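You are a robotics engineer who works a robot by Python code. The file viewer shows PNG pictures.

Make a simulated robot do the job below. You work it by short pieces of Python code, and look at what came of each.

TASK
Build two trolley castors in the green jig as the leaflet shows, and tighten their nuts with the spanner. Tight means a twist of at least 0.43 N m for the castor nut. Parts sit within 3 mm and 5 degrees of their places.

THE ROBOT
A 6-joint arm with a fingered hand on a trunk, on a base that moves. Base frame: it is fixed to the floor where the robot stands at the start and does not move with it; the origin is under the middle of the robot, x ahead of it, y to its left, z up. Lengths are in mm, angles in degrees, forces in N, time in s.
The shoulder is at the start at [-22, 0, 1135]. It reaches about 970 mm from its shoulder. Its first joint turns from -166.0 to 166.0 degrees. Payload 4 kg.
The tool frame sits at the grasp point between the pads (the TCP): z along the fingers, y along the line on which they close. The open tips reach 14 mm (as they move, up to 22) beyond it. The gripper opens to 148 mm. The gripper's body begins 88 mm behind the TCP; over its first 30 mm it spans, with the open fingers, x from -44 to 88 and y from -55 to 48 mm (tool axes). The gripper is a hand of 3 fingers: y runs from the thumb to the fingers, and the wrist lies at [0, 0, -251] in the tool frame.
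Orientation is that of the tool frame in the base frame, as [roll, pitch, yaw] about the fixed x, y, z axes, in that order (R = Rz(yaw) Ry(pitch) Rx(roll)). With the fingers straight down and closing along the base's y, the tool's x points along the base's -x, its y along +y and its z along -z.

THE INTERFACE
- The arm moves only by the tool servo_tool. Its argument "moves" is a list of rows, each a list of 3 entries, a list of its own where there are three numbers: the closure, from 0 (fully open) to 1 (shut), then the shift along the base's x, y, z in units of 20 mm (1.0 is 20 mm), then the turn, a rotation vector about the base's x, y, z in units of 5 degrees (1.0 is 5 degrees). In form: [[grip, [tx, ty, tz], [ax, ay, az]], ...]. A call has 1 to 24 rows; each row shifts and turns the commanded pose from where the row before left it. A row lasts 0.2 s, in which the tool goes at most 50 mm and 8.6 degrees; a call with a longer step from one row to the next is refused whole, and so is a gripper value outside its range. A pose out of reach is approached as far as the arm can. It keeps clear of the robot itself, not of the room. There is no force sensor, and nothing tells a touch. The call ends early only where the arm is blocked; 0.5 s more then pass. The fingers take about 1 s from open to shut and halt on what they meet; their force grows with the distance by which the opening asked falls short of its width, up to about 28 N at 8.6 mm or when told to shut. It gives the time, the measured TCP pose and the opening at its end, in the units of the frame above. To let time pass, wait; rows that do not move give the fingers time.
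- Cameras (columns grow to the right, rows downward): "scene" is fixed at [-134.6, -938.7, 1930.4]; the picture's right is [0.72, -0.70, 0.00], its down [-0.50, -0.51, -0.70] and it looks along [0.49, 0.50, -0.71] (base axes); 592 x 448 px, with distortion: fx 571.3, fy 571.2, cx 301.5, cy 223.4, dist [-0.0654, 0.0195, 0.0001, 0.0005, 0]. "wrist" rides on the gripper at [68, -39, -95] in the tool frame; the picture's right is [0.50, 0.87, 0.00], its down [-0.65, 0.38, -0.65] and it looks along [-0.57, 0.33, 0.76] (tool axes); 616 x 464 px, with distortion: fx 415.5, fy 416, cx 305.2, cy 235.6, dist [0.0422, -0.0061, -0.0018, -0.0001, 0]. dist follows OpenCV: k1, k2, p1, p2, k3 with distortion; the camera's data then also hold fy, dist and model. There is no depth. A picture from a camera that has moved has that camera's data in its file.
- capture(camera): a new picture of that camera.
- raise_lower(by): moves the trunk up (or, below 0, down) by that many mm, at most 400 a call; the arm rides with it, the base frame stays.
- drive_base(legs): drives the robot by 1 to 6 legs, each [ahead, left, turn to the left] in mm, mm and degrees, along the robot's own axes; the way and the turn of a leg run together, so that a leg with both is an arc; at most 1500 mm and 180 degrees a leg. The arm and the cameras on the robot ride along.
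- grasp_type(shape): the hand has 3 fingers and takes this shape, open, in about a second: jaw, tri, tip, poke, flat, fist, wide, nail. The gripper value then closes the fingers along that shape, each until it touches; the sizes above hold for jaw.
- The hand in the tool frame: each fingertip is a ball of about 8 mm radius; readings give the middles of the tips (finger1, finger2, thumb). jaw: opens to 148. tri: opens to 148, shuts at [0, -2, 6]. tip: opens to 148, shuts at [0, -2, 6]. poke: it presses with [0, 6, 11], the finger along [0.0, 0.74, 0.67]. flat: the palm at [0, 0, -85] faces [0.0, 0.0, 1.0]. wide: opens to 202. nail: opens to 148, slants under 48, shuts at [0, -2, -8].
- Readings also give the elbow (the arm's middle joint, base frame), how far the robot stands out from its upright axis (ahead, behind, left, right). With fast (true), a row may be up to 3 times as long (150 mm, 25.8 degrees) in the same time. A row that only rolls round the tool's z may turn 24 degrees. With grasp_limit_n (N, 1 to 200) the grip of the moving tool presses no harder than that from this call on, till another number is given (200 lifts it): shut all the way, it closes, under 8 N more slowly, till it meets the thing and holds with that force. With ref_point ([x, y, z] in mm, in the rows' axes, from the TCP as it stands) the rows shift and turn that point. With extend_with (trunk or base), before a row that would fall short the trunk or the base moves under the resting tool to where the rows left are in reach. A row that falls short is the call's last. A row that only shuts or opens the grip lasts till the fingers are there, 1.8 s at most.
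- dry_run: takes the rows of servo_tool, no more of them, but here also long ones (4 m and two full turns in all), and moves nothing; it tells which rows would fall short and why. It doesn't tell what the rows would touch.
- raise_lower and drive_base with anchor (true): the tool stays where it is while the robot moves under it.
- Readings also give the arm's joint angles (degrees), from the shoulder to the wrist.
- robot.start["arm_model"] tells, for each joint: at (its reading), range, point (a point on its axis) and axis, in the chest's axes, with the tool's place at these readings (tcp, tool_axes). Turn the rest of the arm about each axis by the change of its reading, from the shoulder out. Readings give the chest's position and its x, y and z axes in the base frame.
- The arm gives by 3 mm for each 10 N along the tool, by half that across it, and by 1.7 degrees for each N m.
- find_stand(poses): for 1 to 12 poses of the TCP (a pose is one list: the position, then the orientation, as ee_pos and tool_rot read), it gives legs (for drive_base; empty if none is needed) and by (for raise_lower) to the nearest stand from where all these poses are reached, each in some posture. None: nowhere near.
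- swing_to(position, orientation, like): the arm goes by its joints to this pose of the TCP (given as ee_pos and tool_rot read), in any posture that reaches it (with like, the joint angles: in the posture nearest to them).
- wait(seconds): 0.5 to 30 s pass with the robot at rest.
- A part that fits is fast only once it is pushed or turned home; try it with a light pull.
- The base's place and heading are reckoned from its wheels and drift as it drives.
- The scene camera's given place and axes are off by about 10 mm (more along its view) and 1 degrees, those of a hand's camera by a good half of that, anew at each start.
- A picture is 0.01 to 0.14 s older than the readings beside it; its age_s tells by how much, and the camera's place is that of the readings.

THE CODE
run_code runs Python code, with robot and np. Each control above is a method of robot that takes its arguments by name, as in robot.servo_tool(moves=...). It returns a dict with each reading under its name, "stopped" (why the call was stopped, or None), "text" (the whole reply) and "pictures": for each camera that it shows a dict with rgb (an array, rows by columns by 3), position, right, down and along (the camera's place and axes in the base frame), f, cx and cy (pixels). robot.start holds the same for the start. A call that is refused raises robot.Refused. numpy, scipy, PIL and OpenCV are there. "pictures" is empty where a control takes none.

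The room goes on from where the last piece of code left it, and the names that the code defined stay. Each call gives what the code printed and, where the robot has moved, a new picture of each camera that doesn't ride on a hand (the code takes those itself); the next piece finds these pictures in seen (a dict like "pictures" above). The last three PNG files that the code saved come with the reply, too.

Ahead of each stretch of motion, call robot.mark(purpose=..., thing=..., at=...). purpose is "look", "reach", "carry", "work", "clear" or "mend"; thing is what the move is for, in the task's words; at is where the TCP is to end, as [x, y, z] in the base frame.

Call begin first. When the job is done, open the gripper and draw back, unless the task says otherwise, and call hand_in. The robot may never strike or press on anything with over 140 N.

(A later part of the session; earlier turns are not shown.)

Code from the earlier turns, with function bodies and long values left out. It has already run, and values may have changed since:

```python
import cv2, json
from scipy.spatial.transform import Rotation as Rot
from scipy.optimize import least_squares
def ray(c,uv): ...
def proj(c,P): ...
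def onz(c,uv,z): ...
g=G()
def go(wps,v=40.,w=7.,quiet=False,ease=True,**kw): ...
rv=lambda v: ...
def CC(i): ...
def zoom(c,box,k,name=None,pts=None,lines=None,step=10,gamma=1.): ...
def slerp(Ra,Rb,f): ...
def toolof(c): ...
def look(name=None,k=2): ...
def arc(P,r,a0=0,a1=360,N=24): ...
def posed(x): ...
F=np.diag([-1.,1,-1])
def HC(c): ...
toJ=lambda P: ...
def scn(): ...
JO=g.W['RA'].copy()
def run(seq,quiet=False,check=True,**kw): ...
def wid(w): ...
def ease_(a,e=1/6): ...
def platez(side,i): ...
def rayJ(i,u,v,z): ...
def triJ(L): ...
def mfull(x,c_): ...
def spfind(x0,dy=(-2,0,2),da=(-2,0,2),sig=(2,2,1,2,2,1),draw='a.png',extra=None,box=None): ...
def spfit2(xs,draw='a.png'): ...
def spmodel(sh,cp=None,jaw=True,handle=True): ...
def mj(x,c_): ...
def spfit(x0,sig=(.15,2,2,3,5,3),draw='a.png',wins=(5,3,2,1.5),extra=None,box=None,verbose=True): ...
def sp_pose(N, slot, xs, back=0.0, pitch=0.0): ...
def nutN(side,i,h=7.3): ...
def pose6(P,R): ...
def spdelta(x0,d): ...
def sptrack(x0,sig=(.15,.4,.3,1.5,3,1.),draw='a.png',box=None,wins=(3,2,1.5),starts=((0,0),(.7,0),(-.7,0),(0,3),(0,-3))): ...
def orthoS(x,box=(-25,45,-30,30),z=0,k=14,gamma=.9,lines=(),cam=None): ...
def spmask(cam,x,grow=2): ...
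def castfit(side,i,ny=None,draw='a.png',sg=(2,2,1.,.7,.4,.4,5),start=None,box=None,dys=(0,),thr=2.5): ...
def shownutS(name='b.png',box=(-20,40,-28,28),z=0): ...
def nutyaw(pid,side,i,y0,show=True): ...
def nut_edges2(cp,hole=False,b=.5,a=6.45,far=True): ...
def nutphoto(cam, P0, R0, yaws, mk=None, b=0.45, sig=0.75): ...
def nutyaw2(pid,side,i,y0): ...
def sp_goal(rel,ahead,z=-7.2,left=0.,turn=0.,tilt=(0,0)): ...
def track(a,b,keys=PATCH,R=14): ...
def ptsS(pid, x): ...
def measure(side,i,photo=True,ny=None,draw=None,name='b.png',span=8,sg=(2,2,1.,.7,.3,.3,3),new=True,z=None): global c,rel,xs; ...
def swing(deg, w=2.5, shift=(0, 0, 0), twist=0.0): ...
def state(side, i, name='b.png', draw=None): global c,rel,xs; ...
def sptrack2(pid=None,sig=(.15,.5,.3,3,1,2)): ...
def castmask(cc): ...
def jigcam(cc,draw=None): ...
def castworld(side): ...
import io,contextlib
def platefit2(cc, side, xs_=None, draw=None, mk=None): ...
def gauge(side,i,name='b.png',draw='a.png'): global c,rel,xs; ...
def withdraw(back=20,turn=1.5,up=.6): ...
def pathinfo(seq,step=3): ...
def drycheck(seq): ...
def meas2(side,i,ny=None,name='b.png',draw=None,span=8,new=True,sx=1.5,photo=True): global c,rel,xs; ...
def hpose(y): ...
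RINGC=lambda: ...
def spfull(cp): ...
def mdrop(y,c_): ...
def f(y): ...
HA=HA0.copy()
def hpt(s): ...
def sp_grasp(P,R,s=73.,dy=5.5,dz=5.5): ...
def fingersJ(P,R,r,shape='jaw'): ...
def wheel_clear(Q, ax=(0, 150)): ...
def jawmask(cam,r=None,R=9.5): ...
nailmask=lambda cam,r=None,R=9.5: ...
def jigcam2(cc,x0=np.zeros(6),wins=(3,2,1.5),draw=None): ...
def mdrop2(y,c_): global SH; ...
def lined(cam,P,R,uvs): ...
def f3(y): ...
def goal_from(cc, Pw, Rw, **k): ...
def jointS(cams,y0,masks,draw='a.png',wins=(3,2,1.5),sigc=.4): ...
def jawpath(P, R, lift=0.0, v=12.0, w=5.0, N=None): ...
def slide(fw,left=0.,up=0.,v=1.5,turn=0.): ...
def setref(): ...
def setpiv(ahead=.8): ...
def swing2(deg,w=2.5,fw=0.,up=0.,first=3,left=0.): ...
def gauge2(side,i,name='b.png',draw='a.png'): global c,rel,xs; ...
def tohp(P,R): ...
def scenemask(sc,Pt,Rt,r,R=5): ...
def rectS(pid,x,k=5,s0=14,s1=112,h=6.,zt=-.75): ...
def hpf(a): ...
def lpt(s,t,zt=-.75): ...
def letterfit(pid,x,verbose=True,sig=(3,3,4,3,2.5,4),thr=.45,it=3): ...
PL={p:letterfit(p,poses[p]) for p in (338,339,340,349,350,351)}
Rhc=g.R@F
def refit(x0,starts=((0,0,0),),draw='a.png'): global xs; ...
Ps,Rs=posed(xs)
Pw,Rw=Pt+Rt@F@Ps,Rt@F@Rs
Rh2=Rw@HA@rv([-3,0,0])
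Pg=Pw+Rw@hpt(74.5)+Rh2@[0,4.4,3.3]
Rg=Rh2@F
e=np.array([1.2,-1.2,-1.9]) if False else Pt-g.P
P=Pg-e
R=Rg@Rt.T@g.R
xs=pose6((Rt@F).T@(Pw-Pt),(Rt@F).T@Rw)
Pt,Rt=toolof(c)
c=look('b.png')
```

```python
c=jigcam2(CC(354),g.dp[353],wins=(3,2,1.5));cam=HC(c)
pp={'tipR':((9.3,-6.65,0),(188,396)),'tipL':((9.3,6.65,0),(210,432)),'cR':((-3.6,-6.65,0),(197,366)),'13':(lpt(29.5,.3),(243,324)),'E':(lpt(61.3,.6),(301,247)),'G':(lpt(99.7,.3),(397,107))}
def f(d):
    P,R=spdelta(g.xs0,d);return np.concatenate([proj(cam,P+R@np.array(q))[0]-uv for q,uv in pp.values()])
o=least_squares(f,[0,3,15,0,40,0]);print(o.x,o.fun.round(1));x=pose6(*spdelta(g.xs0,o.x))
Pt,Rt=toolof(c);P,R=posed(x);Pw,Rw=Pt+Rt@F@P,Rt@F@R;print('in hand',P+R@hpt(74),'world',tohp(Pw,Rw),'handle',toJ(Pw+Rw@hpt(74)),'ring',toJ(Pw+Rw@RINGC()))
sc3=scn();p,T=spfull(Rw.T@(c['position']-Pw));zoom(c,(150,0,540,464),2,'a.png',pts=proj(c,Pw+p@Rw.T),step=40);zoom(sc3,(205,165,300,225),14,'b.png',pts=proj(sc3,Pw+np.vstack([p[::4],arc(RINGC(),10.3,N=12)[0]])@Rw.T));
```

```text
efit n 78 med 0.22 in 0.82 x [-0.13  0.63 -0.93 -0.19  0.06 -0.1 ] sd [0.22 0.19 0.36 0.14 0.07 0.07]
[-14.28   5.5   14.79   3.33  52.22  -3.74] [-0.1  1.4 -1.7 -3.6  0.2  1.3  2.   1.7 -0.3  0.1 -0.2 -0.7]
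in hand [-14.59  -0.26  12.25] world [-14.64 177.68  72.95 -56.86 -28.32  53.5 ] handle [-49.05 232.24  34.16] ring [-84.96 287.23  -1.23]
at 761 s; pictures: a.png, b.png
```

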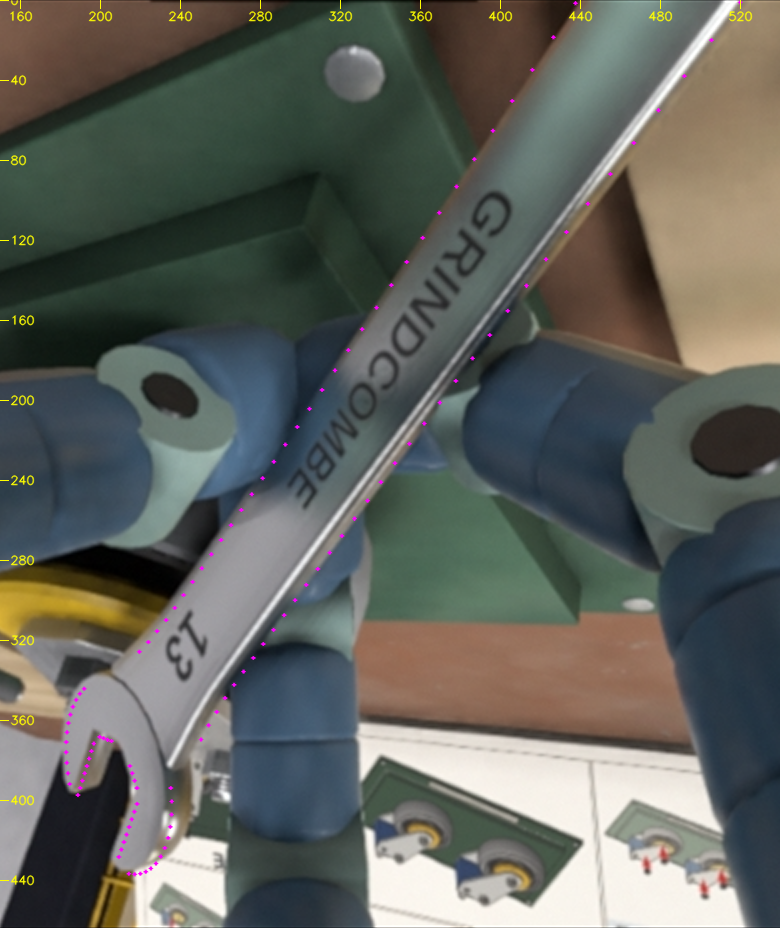

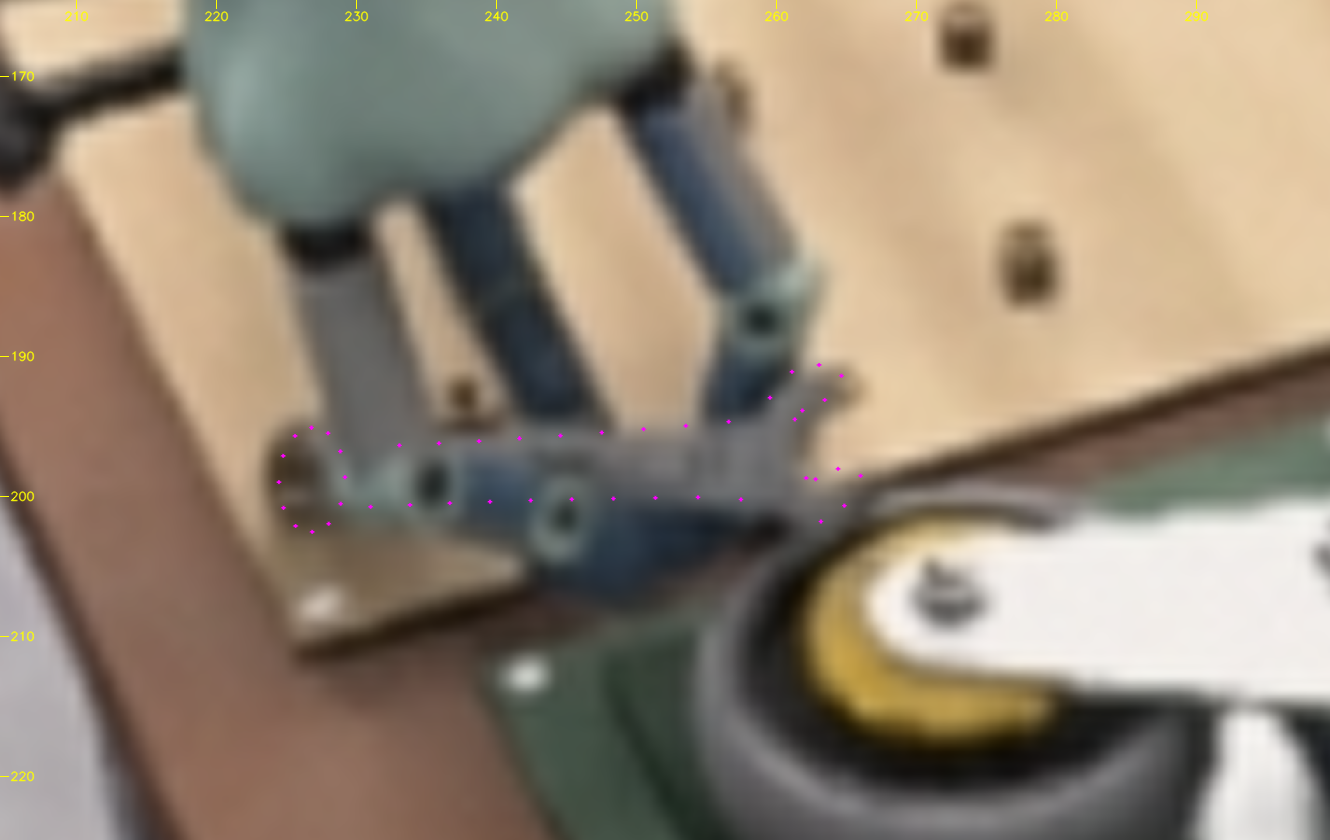

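```python
Rhc=g.R@F;hx=Rhc[:,0];C0=g.P+Rhc@[0,0,-4];P0,R0_=g.P.copy(),g.R.copy()
def rolled(a,back=0.,dy=0.,dz=0.):
    Q=rv(a*hx);return C0+Q@(P0-C0)-back*hx+Rhc@[0,dy,dz],Q@R0_
gr=g.grip
seq=[(*rolled(-3),gr),(*rolled(-9),gr),(*rolled(-16,1),gr),(*rolled(-20,2),gr),(*rolled(-20,5),wid(27)),(*rolled(-20,9,1),wid(38)),(*rolled(-18,12,2),wid(40)),(*rolled(-12,14,3,.5),wid(40)),(*rolled(-5,14,3.5,1),wid(40)),(*rolled(0,14,3.5,1),wid(40))]
for P,R,w in seq[3:]: print([round(wheel_clear(Q).min()-8,1) for Q in fingersJ(P+Pt-g.P,R,8 if w==gr else (148*(1-w)+16)/2)])
robot.mark(purpose='mend',thing='let the spanner back down to regrip it',at=[float(v) for v in seq[-1][0]])
run(seq)
c=look('a.png');sc2=scn();sc2['id']='S_drop';zoom(sc2,(205,165,300,225),14,'b.png');
```

```text
[np.float64(24.6), np.float64(9.5), np.float64(20.3)]
[np.float64(37.5), np.float64(2.6), np.float64(27.1)]
[np.float64(45.4), np.float64(2.5), np.float64(32.4)]
[np.float64(49.2), np.float64(5.0), np.float64(34.8)]
[np.float64(52.0), np.float64(8.0), np.float64(35.6)]
[np.float64(53.1), np.float64(9.3), np.float64(34.4)]
[np.float64(53.6), np.float64(10.0), np.float64(33.4)]
t 763.2 pos [535.8, -9.4, 894.1] psi -80.5 err [-2.08  0.79 -1.54] [ 0.17 -0.45 -0.4 ] w 38.8 stop None q [-52.6, 24.7, 0.0, 135.1, -49.1, 37.8, 67.2]
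pic 355 tcp [537.02 -10.26 893.47] off [-0.86 -0.07 -2.18] rot [ 0.09 -0.42 -0.33] tips [28.23 27.89 27.8 ] [6.2 5.9 6.5]
at 763 s; pictures: scene, a.png, b.png
```

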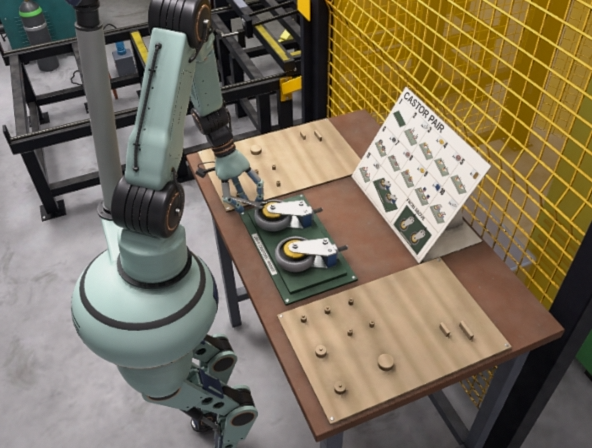

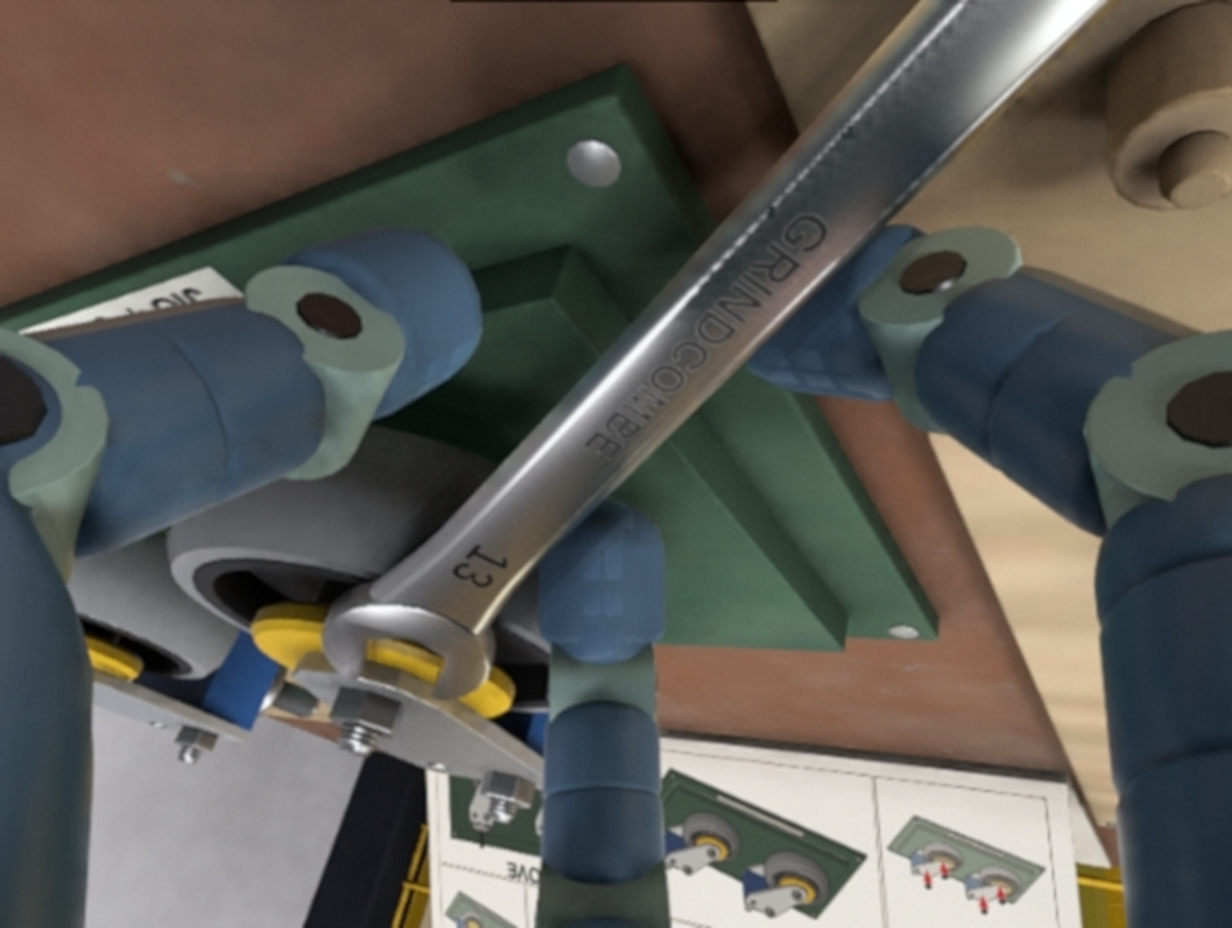

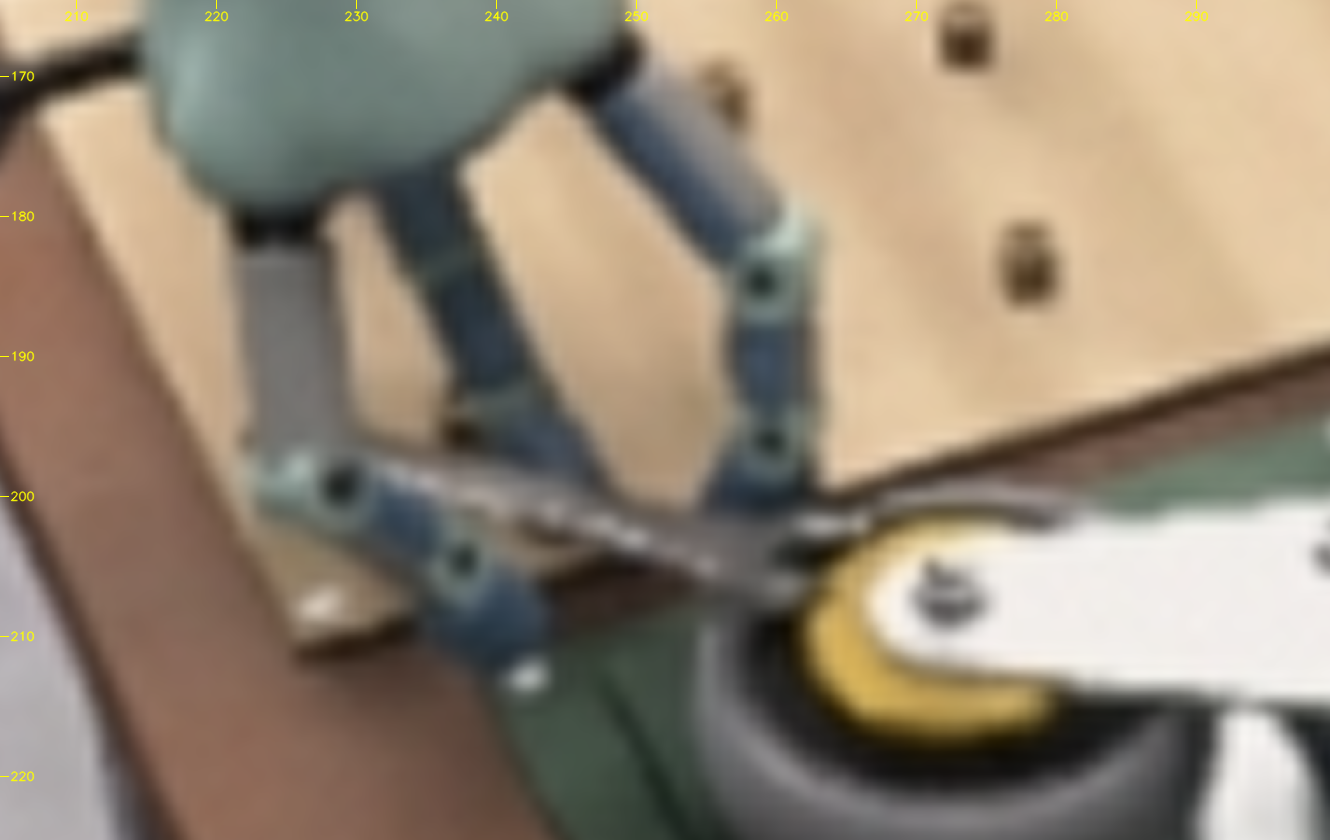

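```python
cam=HC(c)
pp={'tipR':((9.3,-6.65,0),(181,339)),'tipL':((9.3,6.65,0),(217,350)),'cR':((-3.6,-6.65,0),(185,321)),'cL':((-3.6,6.65,0),(222,329)),'13':(lpt(29.5,.3),(240,283)),'E':(lpt(61.3,.6),(298,225)),'G':(lpt(99.7,.3),(402,117))}
o=least_squares(f,[0,3,0,0,0,0]);print(o.x,o.fun.round(1));x=pose6(*spdelta(g.xs0,o.x))
refit(x,[(0,0,0),(0,0,-4),(0,0,4)]);c=jigcam2(c,wins=(5,3,2,1.5),draw='c.png');Pt,Rt=toolof(c);P,R=posed(xs);Pw,Rw=Pt+Rt@F@P,Rt@F@R
print('world',tohp(Pw,Rw),'handle',toJ(Pw+Rw@hpt(74)),'ring',toJ(Pw+Rw@RINGC()))
for t in g.last['fingertips']:
    q=R.T@(F@np.array(t)-P)-hpt(0);print('tip in handle frame',HA.T@q)
```

```text
[-12.13   4.86   5.07  -4.83   0.72   4.42] [-0.5  0.2 -0.8 -1.4  0.3 -0.8  1.   1.4 -0.1  0.9  0.5 -0.  -0.3 -0.2]
355 letters [('13', np.float32(0.95), np.float64(-0.15), np.float64(0.1)), ('EB', np.float32(0.75), np.float64(-0.02), np.float64(0.15)), ('NI', np.float32(0.65), np.float64(-0.03), np.float64(-0.0)), ('RG', np.float32(0.53), np.float64(-0.02), np.float64(0.16))] 
   change [ 2.73  0.11  0.26  0.61 -0.1   1.5 ] sd [0.28 0.23 0.53 0.16 0.98 0.33] handle in hand [-12.55  -0.03   2.12] yaw roll pitch [-4.85  3.28  5.04]
world: handle [-51.84 239.66  21.56] ring [-82.88 302.96  -2.85] jaw [-19.18 177.68  49.07] tips [[24.1, 14.7, 6.2], [-23.7, 14.7, 5.9], [0.0, -27.8, 6.5]]
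efit n 80 med 0.29 in 0.74 x [ 0.25  0.07 -1.51 -0.4   0.42 -0.2 ] sd [0.21 0.34 0.31 0.12 0.11 0.06]
world [-19.5  177.18  48.17 -63.93 -19.47   3.55] handle [-52.06 239.02  20.23] ring [-82.97 302.2   -4.63]
tip in handle frame [-85.92  13.2  -10.15]
tip in handle frame [-38.5   17.37  -5.77]
tip in handle frame [-58.49 -27.    -5.81]
at 763 s; pictures: a.png, c.png
```

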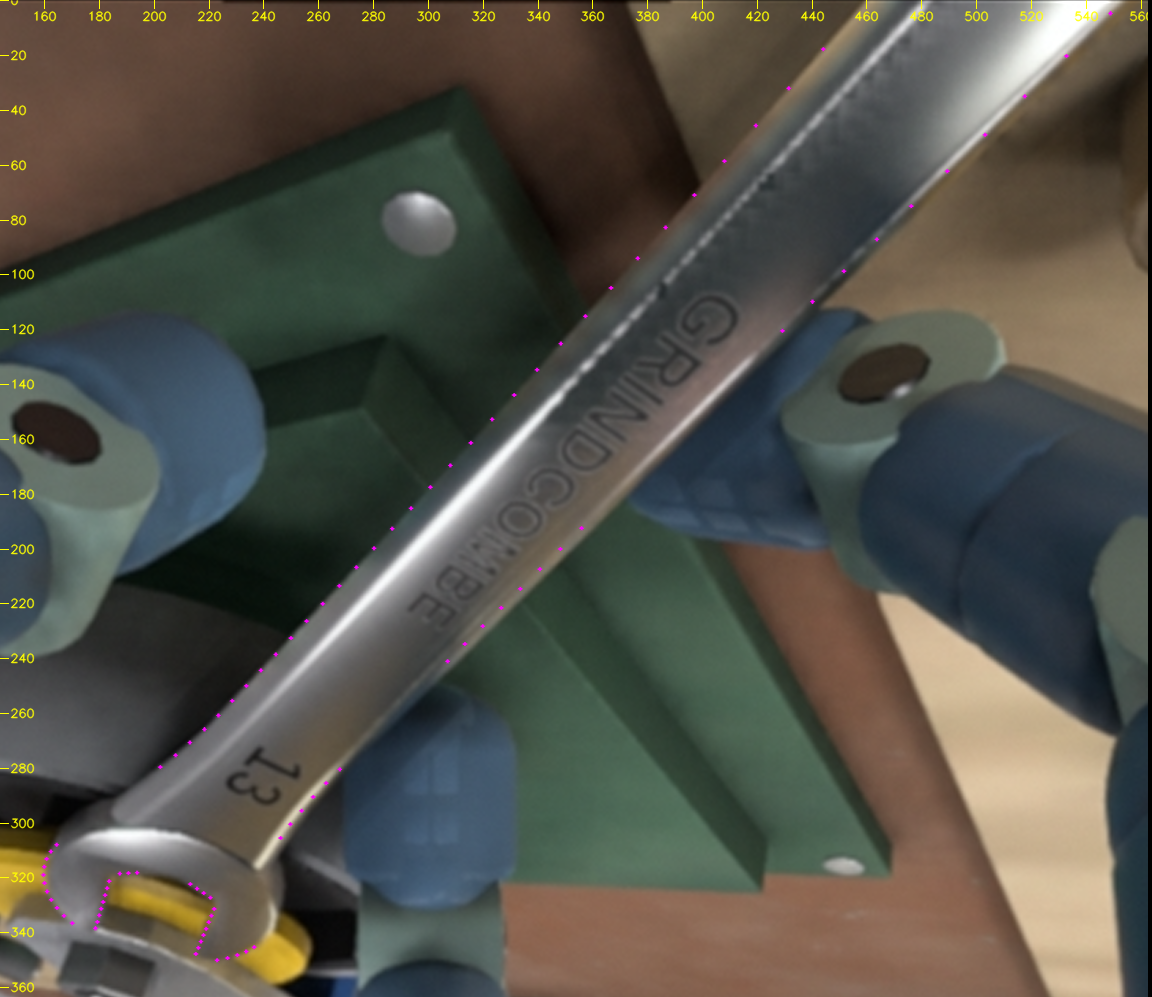

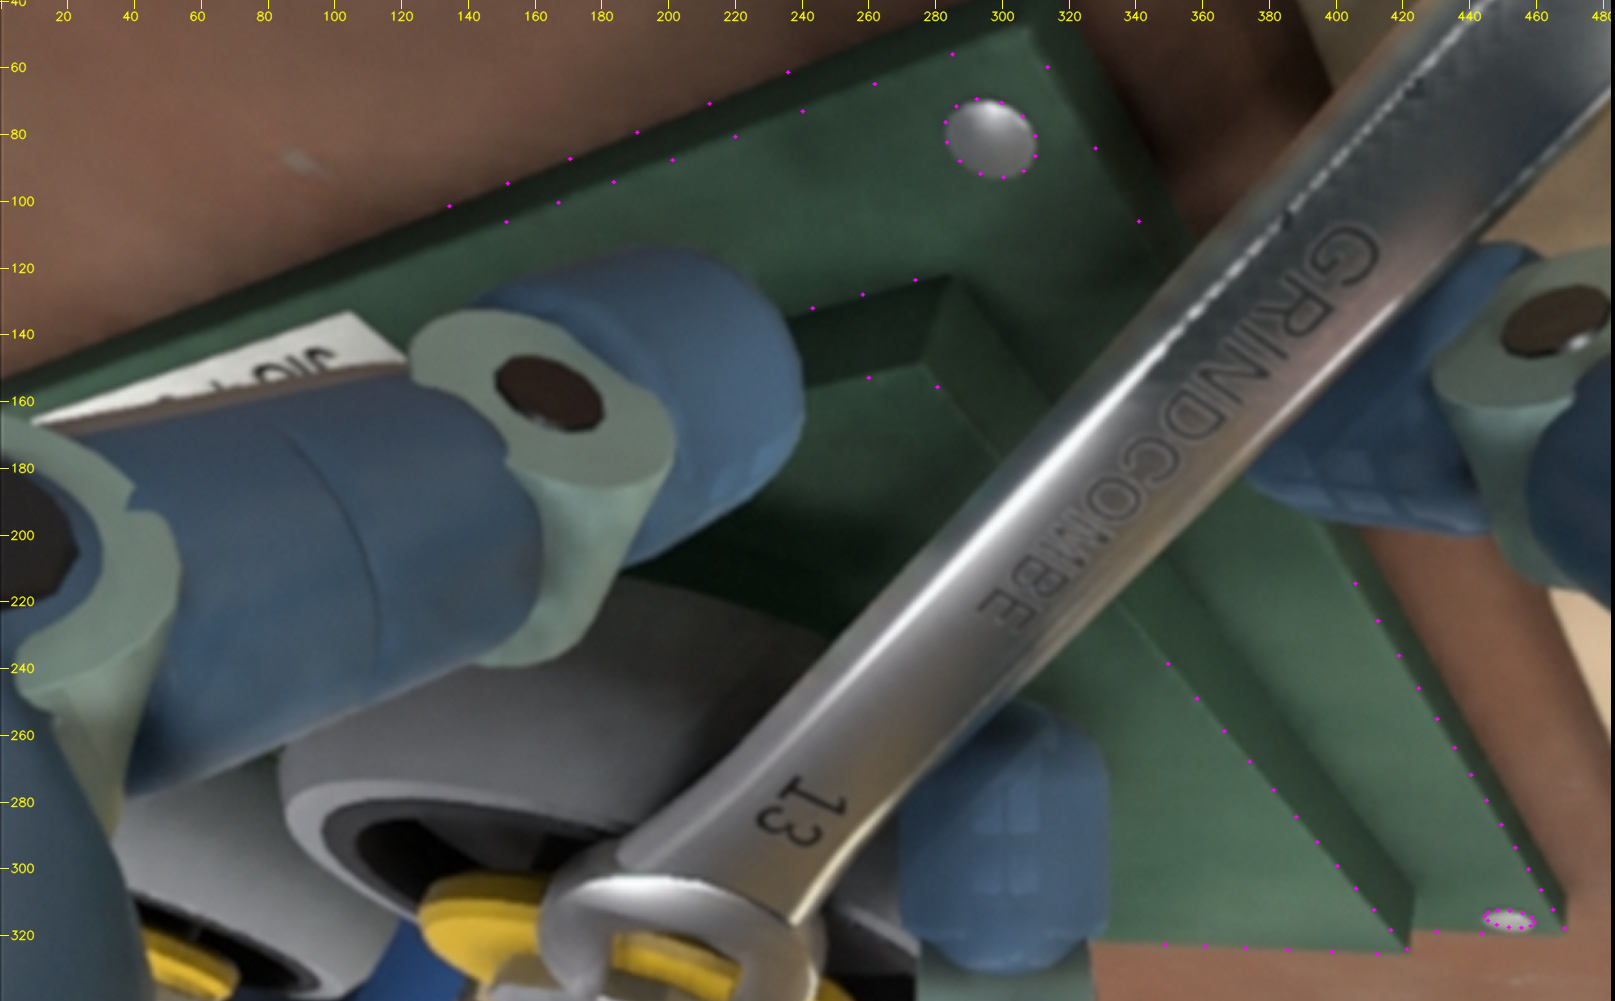

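```python
XG=PL[339].copy()
def to_grip(dz=0.,k=1.):
    # hand pose that puts the spanner where it lay in the hand before the good closing
    Ps,Rs=posed(xs);Pd,Rd=posed(XG);Pd=Pd+[0,0,dz];Rh=g.R@F;Pw=g.P+Rh@Ps;Rw=Rh@Rs;Rh2=Rw@Rd.T;P=Pw-Rh2@Pd;return g.P+k*(P-g.P),slerp(g.R,Rh2@F,k)
P,R=to_grip();print(P-g.P,np.degrees(Rot.from_matrix(R@g.R.T).as_rotvec()))
robot.mark(purpose='mend',thing='regrip the spanner',at=[float(v) for v in P+g.off])
go([(P,R,wid(37))],v=5,w=2.5)
c=look('b.png');refit(XG,[(0,0,0),(1.5,0,0),(-1.5,0,0)])
```

```text
[ 2.02 13.51  1.61] [ 5.5  -3.66 -3.21]
t 764.2 pos [539.1, 2.0, 895.8] psi -84.3 err [-0.8  -1.32 -1.45] [-0.15 -0.21 -0.18] w 36.2 stop None q [-52.0, 22.3, 0.0, 136.8, -50.2, 32.6, 71.6]
pic 356 tcp [542.16   1.02 893.67] off [ 2.27 -2.3  -3.58] rot [-0.   -0.14 -0.06] tips [26.35 26.83 25.8 ] [6.4 5.6 6. ]
356 letters [('13', np.float32(0.97), np.float64(-0.05), np.float64(0.06)), ('EB', np.float32(0.88), np.float64(0.03), np.float64(0.05)), ('MO', np.float32(0.62), np.float64(-0.02), np.float64(-0.07)), ('CD', np.float32(0.57), np.float64(0.02), np.float64(-0.01)), ('NI', np.float32(0.84), np.float64(0.01), np.float64(-0.03)), ('RG', np.float32(0.77), np.float64(-0.02), np.float64(0.0))] 
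   change [ 3.06  0.17  0.02  0.5  -0.1   1.63] sd [0.26 0.16 0.48 0.12 0.99 0.31] handle in hand [-2.39 -6.33 -4.69] yaw roll pitch [-0.59  0.1   0.25]
world: handle [-50.48 239.3   19.45] ring [-81.44 302.65  -4.92] jaw [-17.86 177.27  46.9 ] tips [[23.2, 12.5, 6.4], [-22.7, 14.3, 5.6], [-0.1, -25.8, 6.0]]
at 764 s; pictures: scene, b.png, a.png
```

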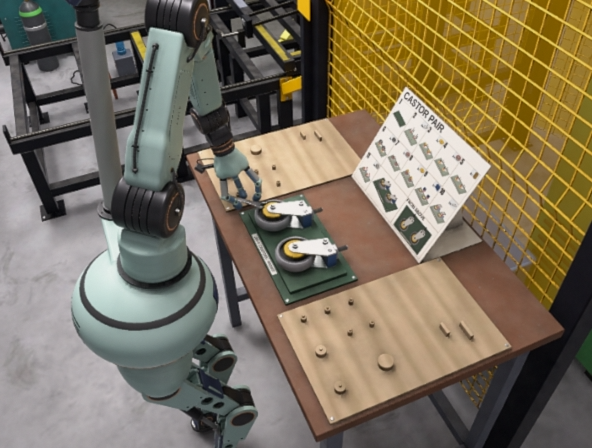

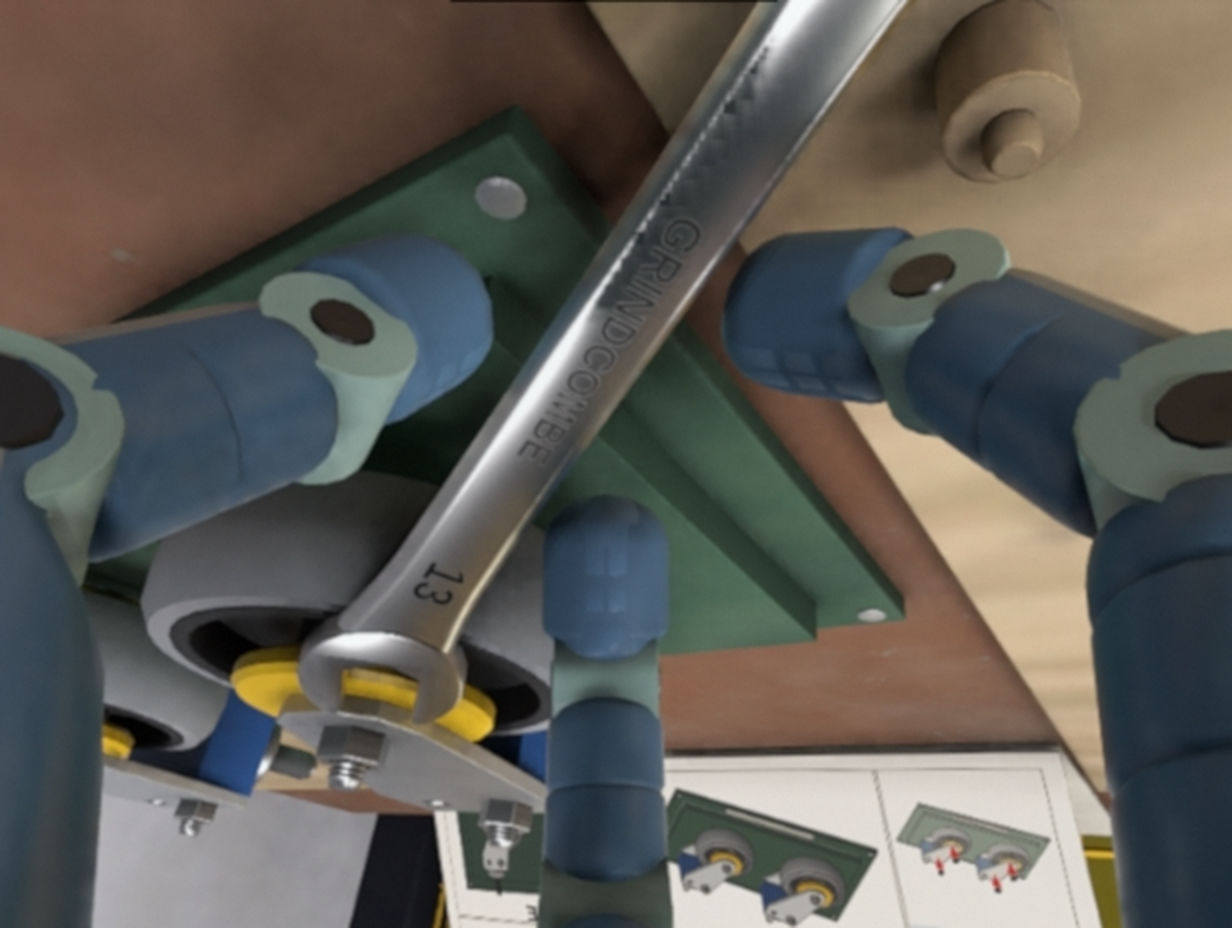

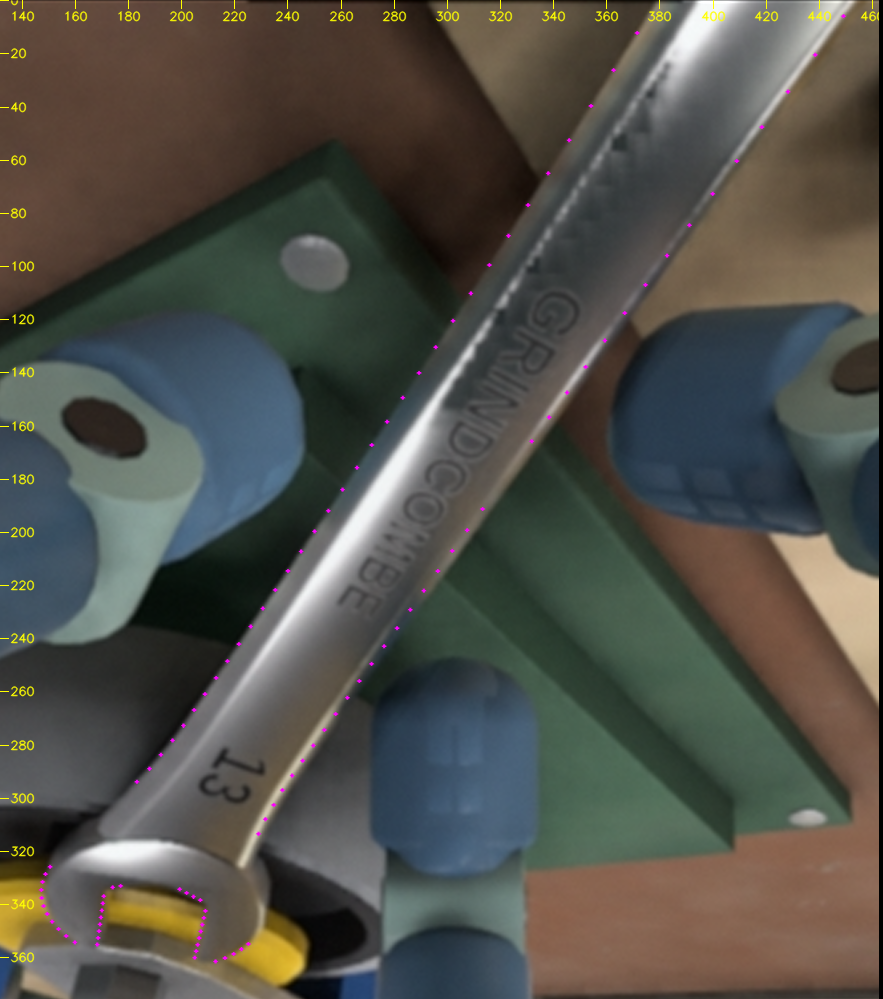

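```python
P=g.P+g.R@F@[-.5,-1.5,0];run([(P,g.R,g.grip)],quiet=True)
c=look();refit(xs+[.5,1.5,0,0,0,0],[(0,0,0)],draw=None)
```

```text
pic 357 tcp [539.47   2.91 894.31] off [ 1.11 -0.71 -2.7 ] rot [-0.06 -0.19 -0.21] tips [26.35 26.83 25.8 ] [6.4 5.6 6. ]
357 letters [('13', np.float32(0.97), np.float64(-0.13), np.float64(0.07)), ('EB', np.float32(0.85), np.float64(0.03), np.float64(0.07)), ('MO', np.float32(0.53), np.float64(-0.0), np.float64(-0.02)), ('CD', np.float32(0.54), np.float64(0.06), np.float64(0.03)), ('NI', np.float32(0.8), np.float64(0.03), np.float64(-0.07)), ('RG', np.float32(0.73), np.float64(-0.04), np.float64(0.06))] 
   change [ 3.56  0.19 -0.08  0.58 -0.15  1.75] sd [0.31 0.2  0.55 0.14 1.05 0.33] handle in hand [-1.18 -5.38 -4.17] yaw roll pitch [-0.37 -0.5   0.2 ]
world: handle [-52.42 239.65  21.02] ring [-83.42 302.93  -3.49] jaw [-19.74 177.71  48.59] tips [[23.2, 12.5, 6.4], [-22.7, 14.3, 5.6], [-0.1, -25.8, 6.0]]
at 765 s; pictures: scene
```

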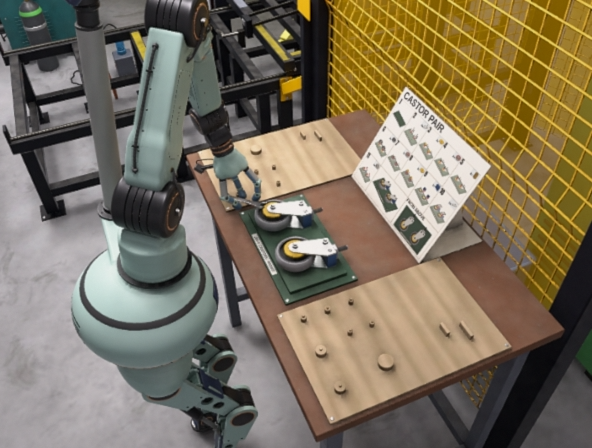

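```python
def relmove(a,b,pts):
    ca,cb=CC(a),CC(b);ga,gb=[cv2.GaussianBlur(cv2.cvtColor(k['rgb'],cv2.COLOR_RGB2GRAY).astype(np.float32),(0,0),.7) for k in (ca,cb)];Q=[];U=[]
    for (x,y),P in pts:
        w=10;R=16;m=cv2.matchTemplate(gb[y-w-R:y+w+R+1,x-w-R:x+w+R+1],ga[y-w:y+w+1,x-w:x+w+1],cv2.TM_CCOEFF_NORMED);j,i=np.unravel_index(m[1:-1,1:-1].argmax(),(2*R-1,2*R-1));j+=1;i+=1;sub=lambda p,q,r:(p-r)/(2*(p-2*q+r))
        U.append([x+i-R+sub(*m[j,i-1:i+2]),y+j-R+sub(*m[j-1:j+2,i])]);Q.append(P)
    cam=HC(ca);f=lambda d:np.r_[(proj(cam,np.array(Q)@rv(-d[3:]).T-d[:3])-np.array(U)).ravel()/.15,d[3:]/.1];o=least_squares(f,np.zeros(6));print(o.fun.round(1));return o.x
ca=CC(356);Pt,Rt=toolof(ca);H=lambda uv,z:(Rt@F).T@(onz(ca,uv,JO[2]+z)-Pt);x6=letterfit(356,xs+[-1,-1,0,0,0,0],verbose=False) if False else None
Ps,Rs=posed(xs);cam=HC(ca);onS=lambda uv:cam['position']+ray(cam,uv)[0]*((Ps-[1,1,.7]-cam['position'])@Rs[:,2])/(ray(cam,uv)[0]@Rs[:,2])
pts=[(uv,H(uv,z)) for uv,z in (((250,99),-12),((257,58),-15),((436,307),-12),((406,315),-3),((175,378),56),((253,412),56),((510,75),8),((97,410),56))]+[(uv,onS(uv)) for uv in ((218,292),(268,224),(340,120),(180,336))]
print(relmove(356,357,pts))
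```

```text
[ 1.3 -1.9 -1.8  2.4  0.7 -0.6  1.1  0.7  0.3  0.9 -0.3  0.9  0.   1.1
 -1.  -1.8 -0.1 -1.1  1.  -1.2 -0.5 -1.1 -0.3  1.1  2.7  1.3 -1.4]
[-1.22 -0.99 -0.4   0.27  0.13 -0.14]
at 765 s; pictures: none, as the robot has not moved
```

```python
g.xs0=xs.copy()
q=run([(g.P,g.R,wid(w)) for w in (30,24,19,14,14)],check=False,grasp_limit_n=20)
c=look('b.png');refit(g.xs0,[(0,dz,dr) for dz,dr in ((0,0),(1,6),(2,12),(3,20),(-2,-8),(3,30))])
```

```text
t 766.3 pos [537.1, 3.6, 896.6] psi -84.3 err [-1.26 -0.02 -0.41] [-0.15 -0.21 -0.18] w 25.0 stop None q [-52.3, 22.2, 0.0, 137.0, -50.1, 32.6, 71.9]
pic 358 tcp [540.51   3.74 896.94] off [ 2.14  0.12 -0.06] rot [ 0.1  -0.18 -0.05] tips [ 8.13  8.13 15.8 ] [ 0.9 -1.2  3.2]
358 letters [('13', np.float32(0.88), np.float64(-2.07), np.float64(0.87)), ('MO', np.float32(0.55), np.float64(2.77), np.float64(-1.34)), ('CD', np.float32(0.51), np.float64(6.56), np.float64(-1.16)), ('NI', np.float32(0.67), np.float64(-0.31), np.float64(0.21)), ('RG', np.float32(0.53), np.float64(2.26), np.float64(0.24))] 
   change [-6.41 -3.78  5.33  1.17  0.39  0.62] sd [0.89 0.71 2.01 0.43 0.77 1.11] handle in hand [-8.61 -7.36 -1.46] yaw roll pitch [ 0.67 -6.13 -1.21]
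world: handle [-57.2  246.89  23.66] ring [-89.31 308.97  -2.41] jaw [-23.15 186.3   52.56] tips [[5.8, 5.7, 0.9], [-5.6, 5.9, -1.2], [-0.2, -15.8, 3.2]]
at 766 s; pictures: scene, b.png, a.png
```

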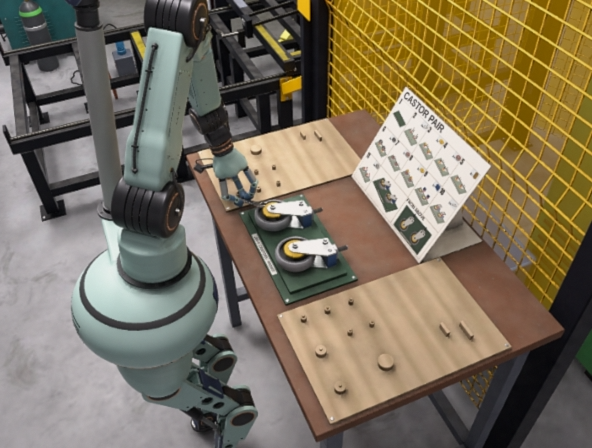

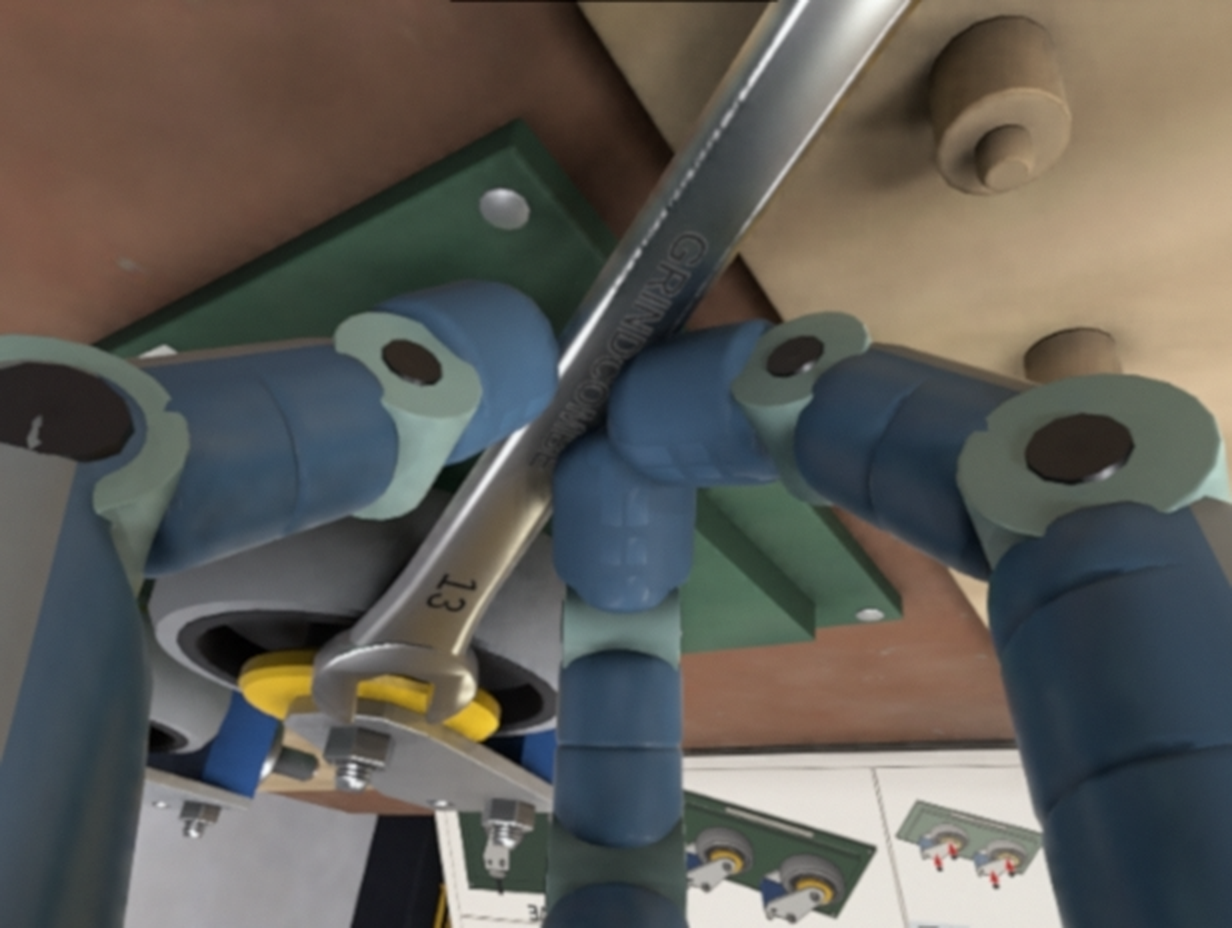

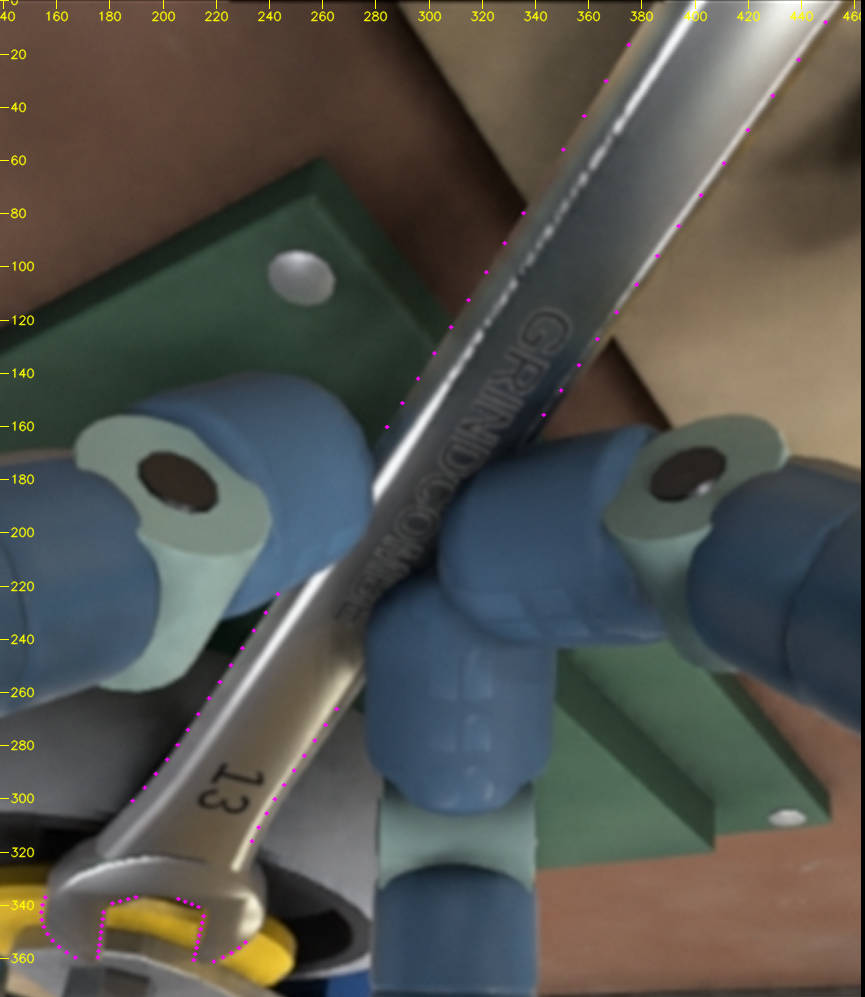

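```python
P=g.P+g.R@F@[0,-.3,0]
run([(g.P,g.R,wid(24)),(P,g.R,wid(30))],check=False,quiet=True)
c=look('b.png');refit(g.xs0,[(dy,0,dr) for dy in (0,1.5,3) for dr in (-5,0)])
```

```text
pic 359 tcp [538.09   2.21 895.27] off [ 0.02 -1.38 -1.73] rot [-0.06 -0.14 -0.1 ] tips [25.08 22.91 22.7 ] [5.9 5.6 6.1]
359 letters [('13', np.float32(0.97), np.float64(-0.1), np.float64(0.03)), ('EB', np.float32(0.82), np.float64(-0.01), np.float64(0.06)), ('MO', np.float32(0.49), np.float64(1.63), np.float64(-1.83)), ('NI', np.float32(0.79), np.float64(-0.02), np.float64(-0.11)), ('RG', np.float32(0.68), np.float64(-0.04), np.float64(0.05))] 
   change [ 3.38  0.2  -0.17  0.58 -0.06  1.61] sd [0.34 0.23 0.62 0.15 1.01 0.37] handle in hand [-1.01 -4.75 -5.09] yaw roll pitch [ 0.01 -0.98  0.25]
world: handle [-52.65 238.39  21.21] ring [-84.24 301.38  -3.28] jaw [-19.36 176.74  48.72] tips [[21.8, 12.4, 5.9], [-20.1, 11.0, 5.6], [-0.3, -22.7, 6.1]]
at 768 s; pictures: scene, b.png, a.png
```

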